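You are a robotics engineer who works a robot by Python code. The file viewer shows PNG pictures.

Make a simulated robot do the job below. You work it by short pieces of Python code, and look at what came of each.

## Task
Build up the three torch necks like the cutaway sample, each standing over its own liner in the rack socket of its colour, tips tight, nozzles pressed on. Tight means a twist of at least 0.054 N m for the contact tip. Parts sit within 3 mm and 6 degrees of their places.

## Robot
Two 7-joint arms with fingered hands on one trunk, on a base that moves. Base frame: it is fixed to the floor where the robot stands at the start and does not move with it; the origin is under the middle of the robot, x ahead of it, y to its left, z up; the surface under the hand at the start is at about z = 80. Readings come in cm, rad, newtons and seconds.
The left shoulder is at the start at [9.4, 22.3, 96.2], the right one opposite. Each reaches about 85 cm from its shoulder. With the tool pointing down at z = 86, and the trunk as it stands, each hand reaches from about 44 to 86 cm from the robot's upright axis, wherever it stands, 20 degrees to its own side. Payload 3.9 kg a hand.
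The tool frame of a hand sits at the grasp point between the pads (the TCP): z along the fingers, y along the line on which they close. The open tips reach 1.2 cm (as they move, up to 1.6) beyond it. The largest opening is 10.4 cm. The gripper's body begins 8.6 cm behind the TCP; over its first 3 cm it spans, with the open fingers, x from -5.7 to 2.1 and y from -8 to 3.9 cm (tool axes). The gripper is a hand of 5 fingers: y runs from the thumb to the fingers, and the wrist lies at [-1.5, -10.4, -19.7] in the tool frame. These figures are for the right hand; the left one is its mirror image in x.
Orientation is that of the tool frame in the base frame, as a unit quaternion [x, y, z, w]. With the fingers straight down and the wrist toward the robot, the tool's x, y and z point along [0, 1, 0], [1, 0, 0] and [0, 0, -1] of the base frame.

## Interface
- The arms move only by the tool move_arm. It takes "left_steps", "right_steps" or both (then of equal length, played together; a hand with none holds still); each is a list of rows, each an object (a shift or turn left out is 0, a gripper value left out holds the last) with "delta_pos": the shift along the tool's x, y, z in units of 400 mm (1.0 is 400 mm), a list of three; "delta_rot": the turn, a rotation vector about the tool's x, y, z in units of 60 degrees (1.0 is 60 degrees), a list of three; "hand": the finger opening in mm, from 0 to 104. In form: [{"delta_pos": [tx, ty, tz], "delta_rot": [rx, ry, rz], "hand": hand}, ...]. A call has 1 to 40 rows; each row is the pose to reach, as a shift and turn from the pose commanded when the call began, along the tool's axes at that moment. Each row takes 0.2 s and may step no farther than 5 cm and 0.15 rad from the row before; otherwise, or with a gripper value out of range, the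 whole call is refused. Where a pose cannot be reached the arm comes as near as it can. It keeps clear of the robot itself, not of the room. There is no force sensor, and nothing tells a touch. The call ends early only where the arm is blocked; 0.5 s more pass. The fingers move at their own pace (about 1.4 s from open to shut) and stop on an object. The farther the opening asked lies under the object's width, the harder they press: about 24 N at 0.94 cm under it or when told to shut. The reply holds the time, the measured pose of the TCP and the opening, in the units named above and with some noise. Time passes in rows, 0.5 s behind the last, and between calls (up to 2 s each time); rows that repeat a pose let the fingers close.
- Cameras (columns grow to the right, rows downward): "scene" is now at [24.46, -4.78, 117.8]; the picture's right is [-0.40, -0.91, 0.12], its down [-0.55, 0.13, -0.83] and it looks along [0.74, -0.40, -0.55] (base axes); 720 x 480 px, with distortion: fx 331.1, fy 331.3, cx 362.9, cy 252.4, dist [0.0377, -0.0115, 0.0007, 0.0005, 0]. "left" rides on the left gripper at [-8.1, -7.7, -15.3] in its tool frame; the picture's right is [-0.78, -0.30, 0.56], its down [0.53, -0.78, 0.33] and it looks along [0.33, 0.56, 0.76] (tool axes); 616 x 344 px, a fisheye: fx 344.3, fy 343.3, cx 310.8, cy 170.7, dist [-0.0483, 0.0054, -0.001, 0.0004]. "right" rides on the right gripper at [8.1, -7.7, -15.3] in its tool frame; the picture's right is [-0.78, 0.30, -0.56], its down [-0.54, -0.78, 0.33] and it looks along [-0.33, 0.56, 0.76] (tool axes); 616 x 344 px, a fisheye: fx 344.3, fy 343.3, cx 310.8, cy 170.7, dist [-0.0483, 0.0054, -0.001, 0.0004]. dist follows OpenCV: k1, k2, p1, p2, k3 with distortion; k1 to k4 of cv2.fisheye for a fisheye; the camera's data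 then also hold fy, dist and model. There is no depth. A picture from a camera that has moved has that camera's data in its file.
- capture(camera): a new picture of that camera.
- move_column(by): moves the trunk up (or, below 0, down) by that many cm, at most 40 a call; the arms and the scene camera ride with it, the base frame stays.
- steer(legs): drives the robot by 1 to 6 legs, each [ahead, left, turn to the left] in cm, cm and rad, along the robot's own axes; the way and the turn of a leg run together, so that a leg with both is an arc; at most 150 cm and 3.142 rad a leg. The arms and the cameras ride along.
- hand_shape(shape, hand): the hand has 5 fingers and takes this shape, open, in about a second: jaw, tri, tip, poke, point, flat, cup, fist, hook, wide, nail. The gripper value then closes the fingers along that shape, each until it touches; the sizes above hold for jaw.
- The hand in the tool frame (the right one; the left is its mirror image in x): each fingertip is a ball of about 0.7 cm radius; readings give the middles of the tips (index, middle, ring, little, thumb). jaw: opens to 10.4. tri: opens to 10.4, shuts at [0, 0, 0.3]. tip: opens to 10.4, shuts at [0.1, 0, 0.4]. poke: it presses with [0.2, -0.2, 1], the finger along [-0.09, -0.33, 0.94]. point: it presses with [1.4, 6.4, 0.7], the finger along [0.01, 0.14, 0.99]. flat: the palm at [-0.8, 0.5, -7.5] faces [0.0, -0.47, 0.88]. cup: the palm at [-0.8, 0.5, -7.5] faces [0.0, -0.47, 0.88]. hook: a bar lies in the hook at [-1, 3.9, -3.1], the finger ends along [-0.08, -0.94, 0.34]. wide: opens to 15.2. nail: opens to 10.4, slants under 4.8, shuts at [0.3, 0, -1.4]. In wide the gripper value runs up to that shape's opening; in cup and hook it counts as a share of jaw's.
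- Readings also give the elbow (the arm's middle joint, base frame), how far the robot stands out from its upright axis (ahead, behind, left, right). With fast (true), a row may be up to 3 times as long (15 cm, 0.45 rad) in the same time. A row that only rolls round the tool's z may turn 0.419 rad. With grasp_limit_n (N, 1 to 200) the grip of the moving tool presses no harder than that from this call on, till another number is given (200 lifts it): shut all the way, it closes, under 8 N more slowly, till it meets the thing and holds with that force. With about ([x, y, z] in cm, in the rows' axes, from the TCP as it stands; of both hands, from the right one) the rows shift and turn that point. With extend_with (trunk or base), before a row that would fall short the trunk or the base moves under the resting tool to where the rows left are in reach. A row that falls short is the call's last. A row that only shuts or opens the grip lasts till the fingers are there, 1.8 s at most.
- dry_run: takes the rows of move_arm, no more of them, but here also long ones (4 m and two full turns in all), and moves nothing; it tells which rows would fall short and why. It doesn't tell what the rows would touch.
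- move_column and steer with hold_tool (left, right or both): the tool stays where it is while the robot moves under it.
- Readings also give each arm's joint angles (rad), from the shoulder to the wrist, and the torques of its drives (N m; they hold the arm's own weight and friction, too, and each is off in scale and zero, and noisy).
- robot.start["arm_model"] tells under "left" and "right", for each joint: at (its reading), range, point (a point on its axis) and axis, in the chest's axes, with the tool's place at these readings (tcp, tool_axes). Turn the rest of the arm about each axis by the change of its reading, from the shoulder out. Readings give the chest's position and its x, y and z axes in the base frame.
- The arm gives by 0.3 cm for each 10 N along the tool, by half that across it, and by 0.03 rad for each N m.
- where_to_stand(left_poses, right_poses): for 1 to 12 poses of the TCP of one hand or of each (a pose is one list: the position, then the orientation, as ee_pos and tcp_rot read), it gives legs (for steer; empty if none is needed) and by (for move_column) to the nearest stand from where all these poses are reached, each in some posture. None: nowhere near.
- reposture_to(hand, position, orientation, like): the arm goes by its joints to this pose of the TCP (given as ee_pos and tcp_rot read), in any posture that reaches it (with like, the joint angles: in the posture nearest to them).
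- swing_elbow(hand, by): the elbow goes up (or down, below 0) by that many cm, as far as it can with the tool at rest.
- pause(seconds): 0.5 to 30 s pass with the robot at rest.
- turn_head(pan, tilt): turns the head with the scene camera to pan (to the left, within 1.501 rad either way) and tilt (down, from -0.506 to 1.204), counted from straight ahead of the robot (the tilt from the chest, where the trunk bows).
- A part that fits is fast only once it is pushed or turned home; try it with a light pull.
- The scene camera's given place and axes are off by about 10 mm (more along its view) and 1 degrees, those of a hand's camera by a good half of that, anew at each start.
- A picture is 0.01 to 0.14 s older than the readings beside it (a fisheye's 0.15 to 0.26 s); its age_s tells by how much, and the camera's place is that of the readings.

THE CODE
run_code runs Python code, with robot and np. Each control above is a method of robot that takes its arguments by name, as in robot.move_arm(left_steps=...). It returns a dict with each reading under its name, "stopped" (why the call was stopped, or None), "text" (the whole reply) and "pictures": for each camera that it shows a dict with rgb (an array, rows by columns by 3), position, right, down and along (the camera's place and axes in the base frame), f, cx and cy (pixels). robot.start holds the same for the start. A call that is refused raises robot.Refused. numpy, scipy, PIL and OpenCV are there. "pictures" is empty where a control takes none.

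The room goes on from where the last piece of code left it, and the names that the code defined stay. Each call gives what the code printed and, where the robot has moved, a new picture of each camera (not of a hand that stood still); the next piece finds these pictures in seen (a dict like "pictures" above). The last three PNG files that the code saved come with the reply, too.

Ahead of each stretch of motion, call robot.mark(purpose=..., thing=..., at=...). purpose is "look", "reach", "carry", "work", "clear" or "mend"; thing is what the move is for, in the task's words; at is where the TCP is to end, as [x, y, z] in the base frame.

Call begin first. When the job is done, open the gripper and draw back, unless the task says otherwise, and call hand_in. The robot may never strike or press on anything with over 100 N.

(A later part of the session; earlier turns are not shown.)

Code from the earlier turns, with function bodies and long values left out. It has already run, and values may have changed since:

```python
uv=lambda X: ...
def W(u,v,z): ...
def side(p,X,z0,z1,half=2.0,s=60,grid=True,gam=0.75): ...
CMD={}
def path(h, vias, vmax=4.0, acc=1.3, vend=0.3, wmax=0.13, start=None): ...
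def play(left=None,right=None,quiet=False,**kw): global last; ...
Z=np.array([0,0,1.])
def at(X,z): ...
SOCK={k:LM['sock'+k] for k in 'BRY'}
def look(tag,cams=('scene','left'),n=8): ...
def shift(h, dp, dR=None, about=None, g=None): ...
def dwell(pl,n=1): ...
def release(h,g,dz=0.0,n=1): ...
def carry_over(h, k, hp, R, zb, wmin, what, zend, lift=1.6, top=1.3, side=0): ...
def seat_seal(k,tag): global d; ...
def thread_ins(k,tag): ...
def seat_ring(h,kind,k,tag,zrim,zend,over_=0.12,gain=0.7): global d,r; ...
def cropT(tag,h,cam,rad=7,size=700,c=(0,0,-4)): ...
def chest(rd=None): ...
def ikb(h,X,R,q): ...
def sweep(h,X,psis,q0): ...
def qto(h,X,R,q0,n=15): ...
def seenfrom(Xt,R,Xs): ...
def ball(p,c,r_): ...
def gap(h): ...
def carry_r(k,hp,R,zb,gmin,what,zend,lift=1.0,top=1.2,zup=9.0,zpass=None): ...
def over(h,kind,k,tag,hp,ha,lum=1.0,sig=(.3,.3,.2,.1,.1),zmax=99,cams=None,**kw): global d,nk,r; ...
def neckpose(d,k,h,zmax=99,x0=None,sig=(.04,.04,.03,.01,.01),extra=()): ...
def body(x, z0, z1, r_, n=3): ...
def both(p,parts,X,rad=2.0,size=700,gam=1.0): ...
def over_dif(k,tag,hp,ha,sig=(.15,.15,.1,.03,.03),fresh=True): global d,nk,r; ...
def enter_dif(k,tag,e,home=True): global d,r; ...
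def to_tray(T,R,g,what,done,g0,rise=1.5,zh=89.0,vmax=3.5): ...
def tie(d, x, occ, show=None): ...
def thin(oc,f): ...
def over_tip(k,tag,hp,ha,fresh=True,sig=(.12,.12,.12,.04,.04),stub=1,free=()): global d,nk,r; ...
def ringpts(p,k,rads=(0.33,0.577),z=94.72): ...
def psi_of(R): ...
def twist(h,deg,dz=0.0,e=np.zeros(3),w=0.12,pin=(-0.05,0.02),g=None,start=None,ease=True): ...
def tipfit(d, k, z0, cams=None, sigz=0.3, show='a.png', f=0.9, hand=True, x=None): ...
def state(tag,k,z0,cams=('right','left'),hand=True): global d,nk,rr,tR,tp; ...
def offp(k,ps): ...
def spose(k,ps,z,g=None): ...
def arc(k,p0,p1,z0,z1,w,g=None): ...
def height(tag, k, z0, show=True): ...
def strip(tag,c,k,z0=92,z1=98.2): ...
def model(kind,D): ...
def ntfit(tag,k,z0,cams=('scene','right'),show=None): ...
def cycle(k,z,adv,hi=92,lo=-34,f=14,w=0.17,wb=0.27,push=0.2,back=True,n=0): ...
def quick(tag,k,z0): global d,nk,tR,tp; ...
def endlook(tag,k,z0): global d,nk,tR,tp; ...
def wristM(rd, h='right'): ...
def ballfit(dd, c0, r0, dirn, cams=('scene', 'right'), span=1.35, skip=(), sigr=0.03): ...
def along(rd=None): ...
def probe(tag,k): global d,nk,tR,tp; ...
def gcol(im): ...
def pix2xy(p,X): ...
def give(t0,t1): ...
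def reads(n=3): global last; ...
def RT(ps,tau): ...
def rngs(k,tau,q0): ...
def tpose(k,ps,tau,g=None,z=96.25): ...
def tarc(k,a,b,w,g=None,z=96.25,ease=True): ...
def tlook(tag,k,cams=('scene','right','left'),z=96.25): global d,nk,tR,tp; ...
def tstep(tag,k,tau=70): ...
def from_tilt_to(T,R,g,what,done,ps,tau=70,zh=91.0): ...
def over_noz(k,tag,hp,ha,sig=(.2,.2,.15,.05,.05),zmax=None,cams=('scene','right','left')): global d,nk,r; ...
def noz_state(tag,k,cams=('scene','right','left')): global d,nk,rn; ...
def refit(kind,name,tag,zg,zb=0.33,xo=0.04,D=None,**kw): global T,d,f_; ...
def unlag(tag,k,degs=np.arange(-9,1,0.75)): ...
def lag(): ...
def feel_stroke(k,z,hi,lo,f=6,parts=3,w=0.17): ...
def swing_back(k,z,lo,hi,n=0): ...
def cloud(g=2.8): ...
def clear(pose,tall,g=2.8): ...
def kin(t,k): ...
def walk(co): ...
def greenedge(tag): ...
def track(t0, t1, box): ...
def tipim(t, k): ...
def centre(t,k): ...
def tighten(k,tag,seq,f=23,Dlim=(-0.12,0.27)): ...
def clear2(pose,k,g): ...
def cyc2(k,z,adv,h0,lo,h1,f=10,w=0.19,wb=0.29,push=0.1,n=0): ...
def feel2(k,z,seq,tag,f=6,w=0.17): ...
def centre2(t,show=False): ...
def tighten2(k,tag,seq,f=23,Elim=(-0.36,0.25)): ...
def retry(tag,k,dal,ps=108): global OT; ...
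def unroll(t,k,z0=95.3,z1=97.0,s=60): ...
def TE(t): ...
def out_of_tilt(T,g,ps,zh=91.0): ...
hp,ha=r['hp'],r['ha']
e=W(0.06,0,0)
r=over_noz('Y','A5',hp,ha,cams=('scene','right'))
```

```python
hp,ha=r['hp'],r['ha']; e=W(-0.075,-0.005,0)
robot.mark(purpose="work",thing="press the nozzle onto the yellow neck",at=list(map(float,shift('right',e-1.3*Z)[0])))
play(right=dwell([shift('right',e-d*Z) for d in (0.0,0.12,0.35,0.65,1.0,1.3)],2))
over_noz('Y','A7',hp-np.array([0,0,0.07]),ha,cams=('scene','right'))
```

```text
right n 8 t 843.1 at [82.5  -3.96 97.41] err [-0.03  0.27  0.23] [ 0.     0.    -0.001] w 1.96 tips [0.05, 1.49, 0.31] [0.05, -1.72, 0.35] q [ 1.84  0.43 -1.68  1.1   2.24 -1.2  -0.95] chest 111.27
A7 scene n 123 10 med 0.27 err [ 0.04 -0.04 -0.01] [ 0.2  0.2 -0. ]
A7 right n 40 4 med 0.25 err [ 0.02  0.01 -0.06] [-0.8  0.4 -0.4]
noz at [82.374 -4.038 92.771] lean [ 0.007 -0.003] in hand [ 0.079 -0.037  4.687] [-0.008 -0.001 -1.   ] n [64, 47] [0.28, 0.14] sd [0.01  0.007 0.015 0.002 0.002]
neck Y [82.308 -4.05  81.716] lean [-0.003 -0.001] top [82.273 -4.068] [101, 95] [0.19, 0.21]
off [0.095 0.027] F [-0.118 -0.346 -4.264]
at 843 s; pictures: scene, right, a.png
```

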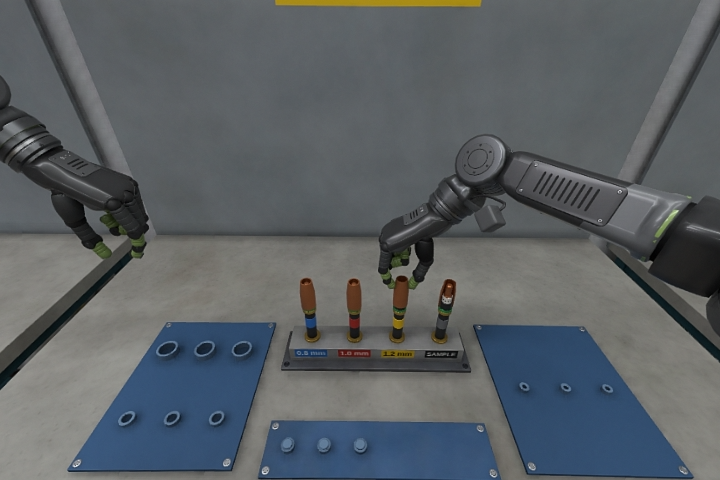

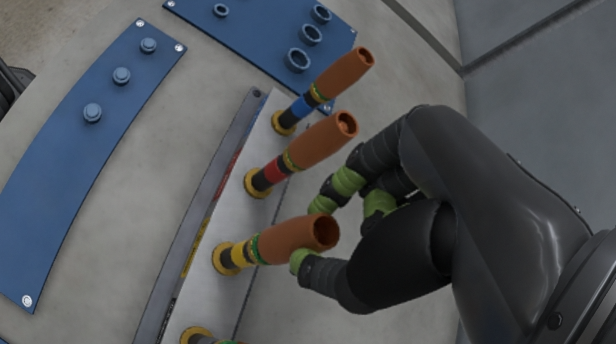

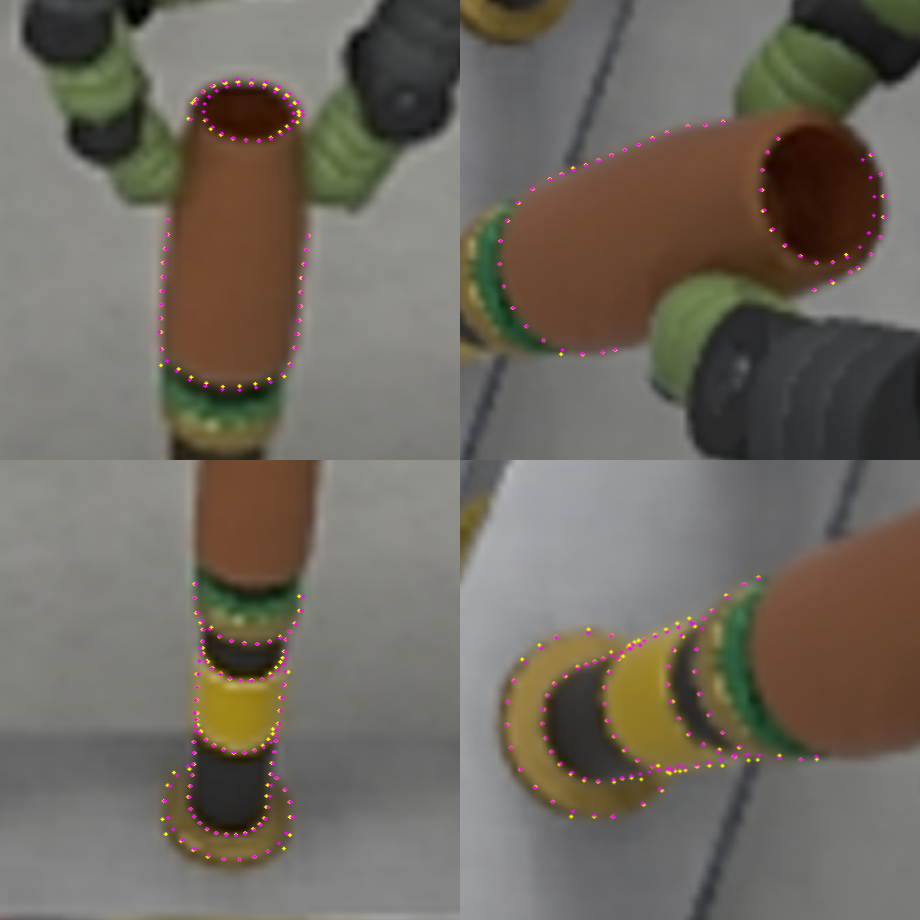

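```python
hp,ha=r['hp'],r['ha']; e=W(0.04,0,0)
robot.mark(purpose="work",thing="press the nozzle home on the yellow neck",at=list(map(float,shift('right',e-1.65*Z)[0])))
play(right=dwell([shift('right',e*min(1,d/0.95)-d*Z) for d in (0.25,0.6,0.95,1.3,1.55,1.65)],2),grasp_limit_n=13)
over_noz('Y','A8',hp-np.array([0,0,0.35]),ha,cams=('scene','right'))
```

```text
right n 8 t 844.8 at [82.51 -3.83 96.36] err [-0.06  0.4   0.83] [ 0.004 -0.001 -0.003] w 1.99 tips [-0.04, 1.52, 0.35] [0.06, -1.75, 0.3] q [ 1.81  0.43 -1.69  1.1   2.23 -1.18 -0.97] chest 111.6
A8 scene n 119 9 med 0.27 err [ 0.04 -0.03  0.  ] [ 0.2  0.4 -0.2]
A8 right n 39 4 med 0.28 err [ 0.05  0.04 -0.06] [ 0.1 -0.9 -1.7]
noz at [82.397 -3.998 92.138] lean [0.001 0.001] in hand [ 0.084 -0.15   4.378] [-0.005  0.005 -1.   ] n [66, 48] [0.21, 0.19] sd [0.011 0.007 0.016 0.002 0.002]
neck Y [82.301 -4.048 81.709] lean [-0.001  0.001] top [82.289 -4.037] [100, 95] [0.15, 0.3]
off [0.106 0.041] F [  1.327   1.413 -15.781]
at 845 s; pictures: scene, right, a.png
```

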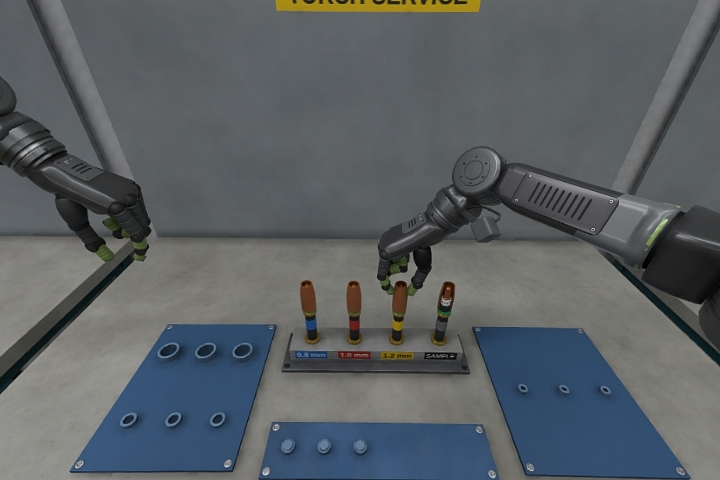

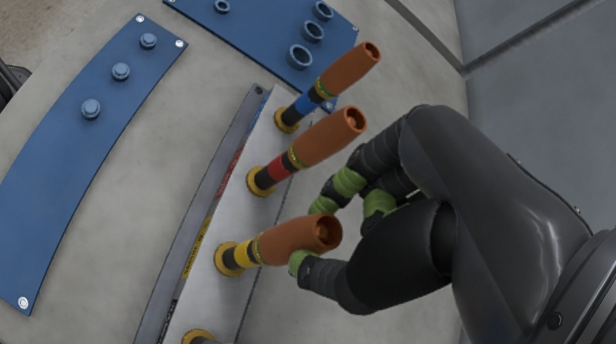

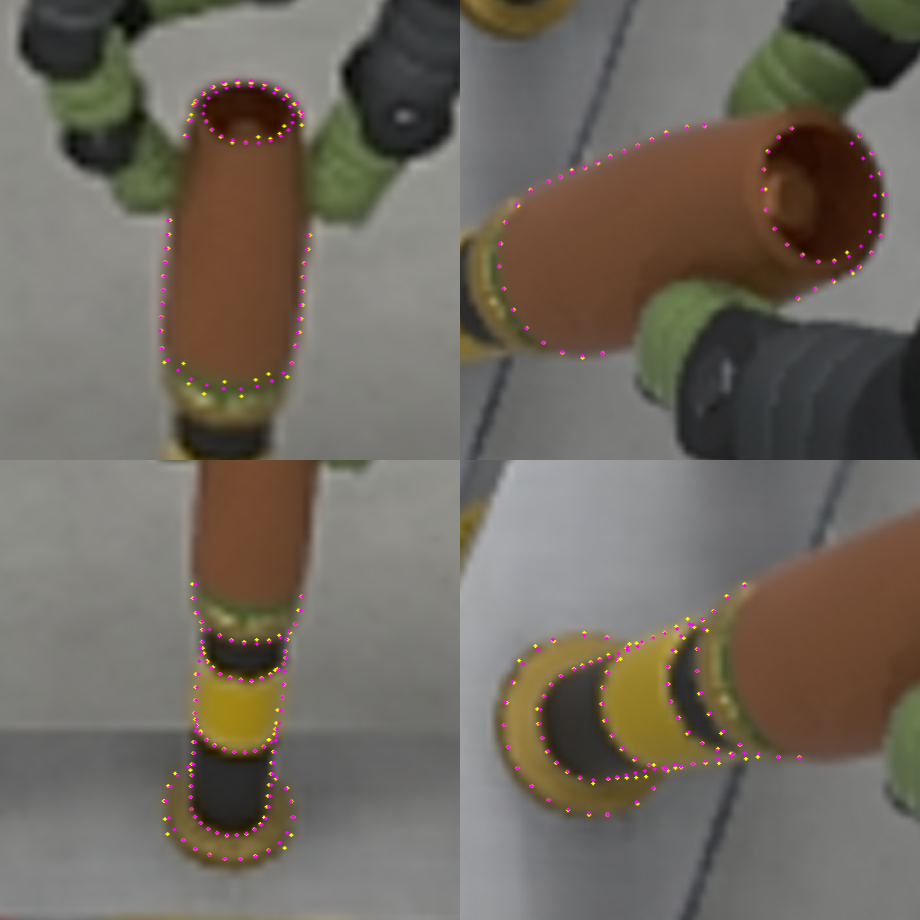

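```python
import inspect
print(CMD['right'], uv(CMD['right'][0]))
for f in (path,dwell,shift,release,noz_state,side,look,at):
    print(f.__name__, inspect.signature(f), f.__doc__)
```

```text
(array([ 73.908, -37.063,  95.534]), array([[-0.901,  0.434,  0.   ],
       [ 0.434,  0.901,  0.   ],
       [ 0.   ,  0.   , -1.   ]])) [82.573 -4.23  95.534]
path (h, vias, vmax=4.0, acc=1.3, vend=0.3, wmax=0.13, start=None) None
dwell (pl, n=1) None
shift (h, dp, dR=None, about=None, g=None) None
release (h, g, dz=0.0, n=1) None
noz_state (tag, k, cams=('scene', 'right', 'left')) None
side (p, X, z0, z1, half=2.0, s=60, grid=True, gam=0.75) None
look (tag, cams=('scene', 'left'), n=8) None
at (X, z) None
at 845 s; pictures: none, as the robot has not moved
```

```python
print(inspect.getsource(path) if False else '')
p0,R0=CMD['right'][0].copy(),CMD['right'][1].copy()
end=W(72,-14,103)
robot.mark(purpose="clear",thing="let go of the yellow neck's nozzle",at=list(map(float,end)))
play(right=[(p0+0.3*Z,R0,36)])
pl=path('right',[(p0+4.3*Z,R0,36),(p0+6.0*Z+W(-2.5,-1.5,0),R0,38),(end,R0,40)])
for p in pl: print(np.round(uv(p[0]),2),p[2])
```

```text
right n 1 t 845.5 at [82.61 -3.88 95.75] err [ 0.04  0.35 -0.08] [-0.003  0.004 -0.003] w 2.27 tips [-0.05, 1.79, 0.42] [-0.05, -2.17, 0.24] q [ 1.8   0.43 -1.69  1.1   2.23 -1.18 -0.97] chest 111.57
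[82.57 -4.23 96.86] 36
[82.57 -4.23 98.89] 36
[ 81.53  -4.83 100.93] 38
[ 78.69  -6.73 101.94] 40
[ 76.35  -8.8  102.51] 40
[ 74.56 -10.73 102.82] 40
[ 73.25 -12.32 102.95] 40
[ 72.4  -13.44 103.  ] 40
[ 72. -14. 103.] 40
at 846 s; pictures: scene, right
```

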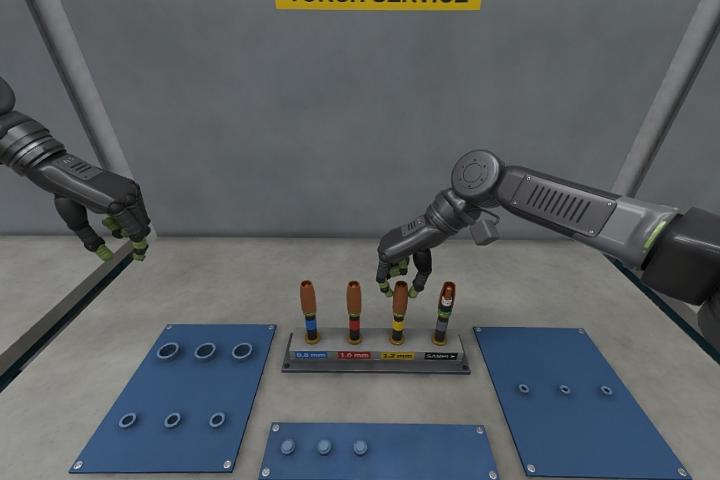

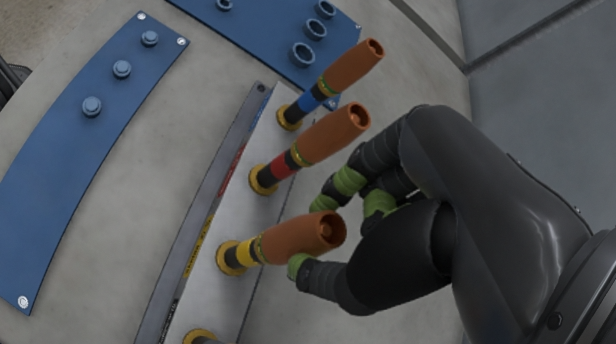

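```python
play(right=pl)
for k in 'BRY':
    try:
        noz_state('F'+k,k,('scene',))
    except Exception as ex:
        print(k,ex)
im=look('FIN',cams=('scene',))
print(type(im), im.keys() if hasattr(im,'keys') else None)
```

```text
right n 9 t 848.2 at [ 71.86 -13.74 103.14] err [-0.14  0.26  0.14] [-0.     0.002 -0.001] w 3.93 tips [-0.01, 2.74, 0.42] [-0.02, -2.79, 0.24] q [ 1.97  0.86 -1.66  1.62  2.23 -1.25 -0.81] chest 111.93
FB scene n 117 10 med 0.27 err [ 0.01 -0.02 -0.  ] [ 0.   0.2 -0.2]
neck [82.308 11.97  81.731] [0.002 0.   ] noz [82.285 11.987 92.019] [0.034 0.011] [78] [0.16] above neck origin 10.288292470224746
FR scene n 119 10 med 0.26 err [ 0.02 -0.02 -0.  ] [ 0.   0.2 -0.2]
neck [82.315  3.984 81.723] [ 0.002 -0.001] noz [82.275  4.001 91.978] [0.051 0.009] [78] [0.14] above neck origin 10.255178220629858
FY scene n 118 10 med 0.27 err [ 0.01 -0.03 -0.  ] [ 0.   0.2 -0.2]
neck [82.311 -4.023 81.712] [ 0.003 -0.   ] noz [82.448 -4.032 92.249] [-0.039  0.012] [78] [0.19] above neck origin 10.537119252709275
FIN scene n 120 10 med 0.26 err [ 0.02 -0.02 -0.  ] [ 0.   0.3 -0.2]
<class 'dict'> dict_keys(['scene'])
at 848 s; pictures: scene, right, a.png
```

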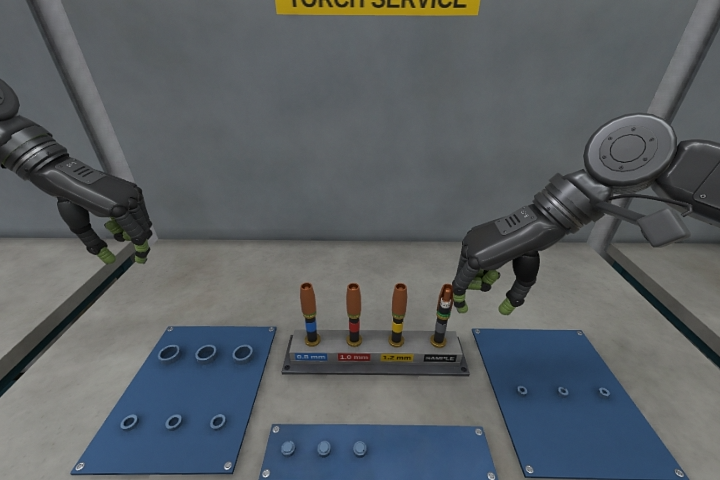

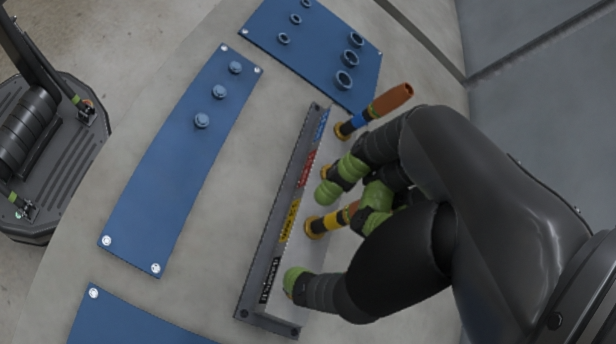

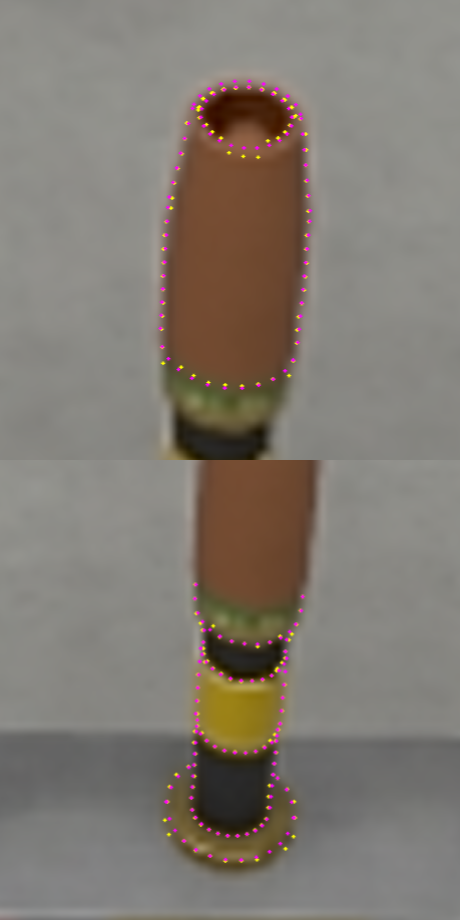

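```python
from PIL import Image
p=im['scene']
ims=[side(p,at(SOCK[k],95),87.0,99.0,half=1.8,s=70) for k in 'BRYS']
print(type(ims[0]))
arr=np.hstack([np.asarray(i) for i in ims])
Image.fromarray(arr.astype(np.uint8)).save('fin.png')
rgb=np.asarray(p['rgb'])
Image.fromarray(np.clip(rgb,0,255).astype(np.uint8)[265:390,270:485]).resize((1290,750),Image.LANCZOS).save('fin2.png')
```

```text
<class 'numpy.ndarray'>
at 848 s; pictures: fin.png, fin2.png
```

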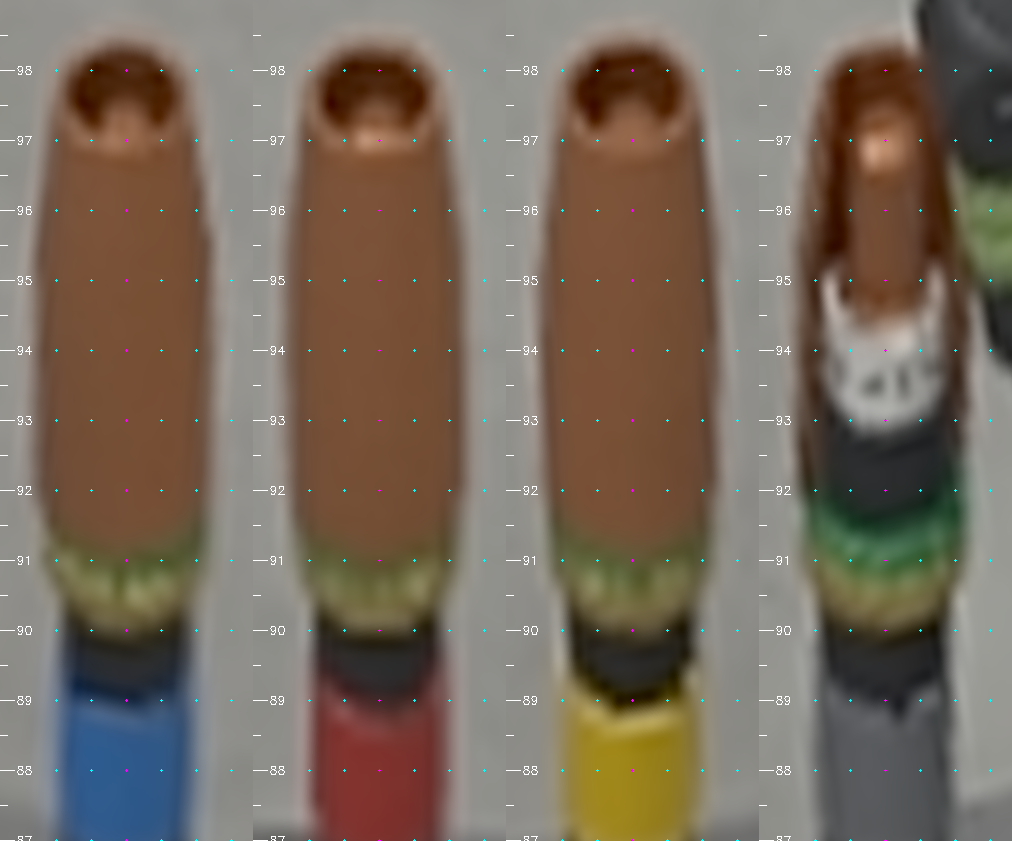

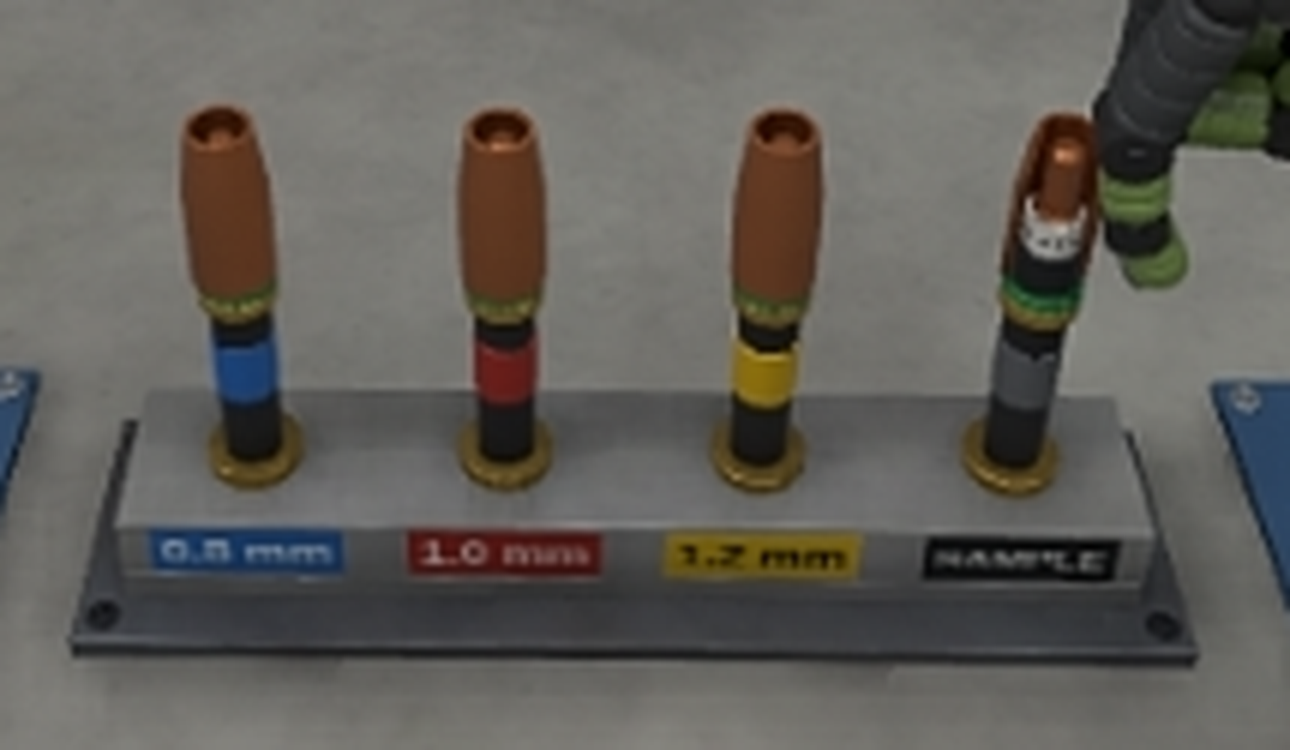

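Request:
hand_in()

```text
Handed in.
```

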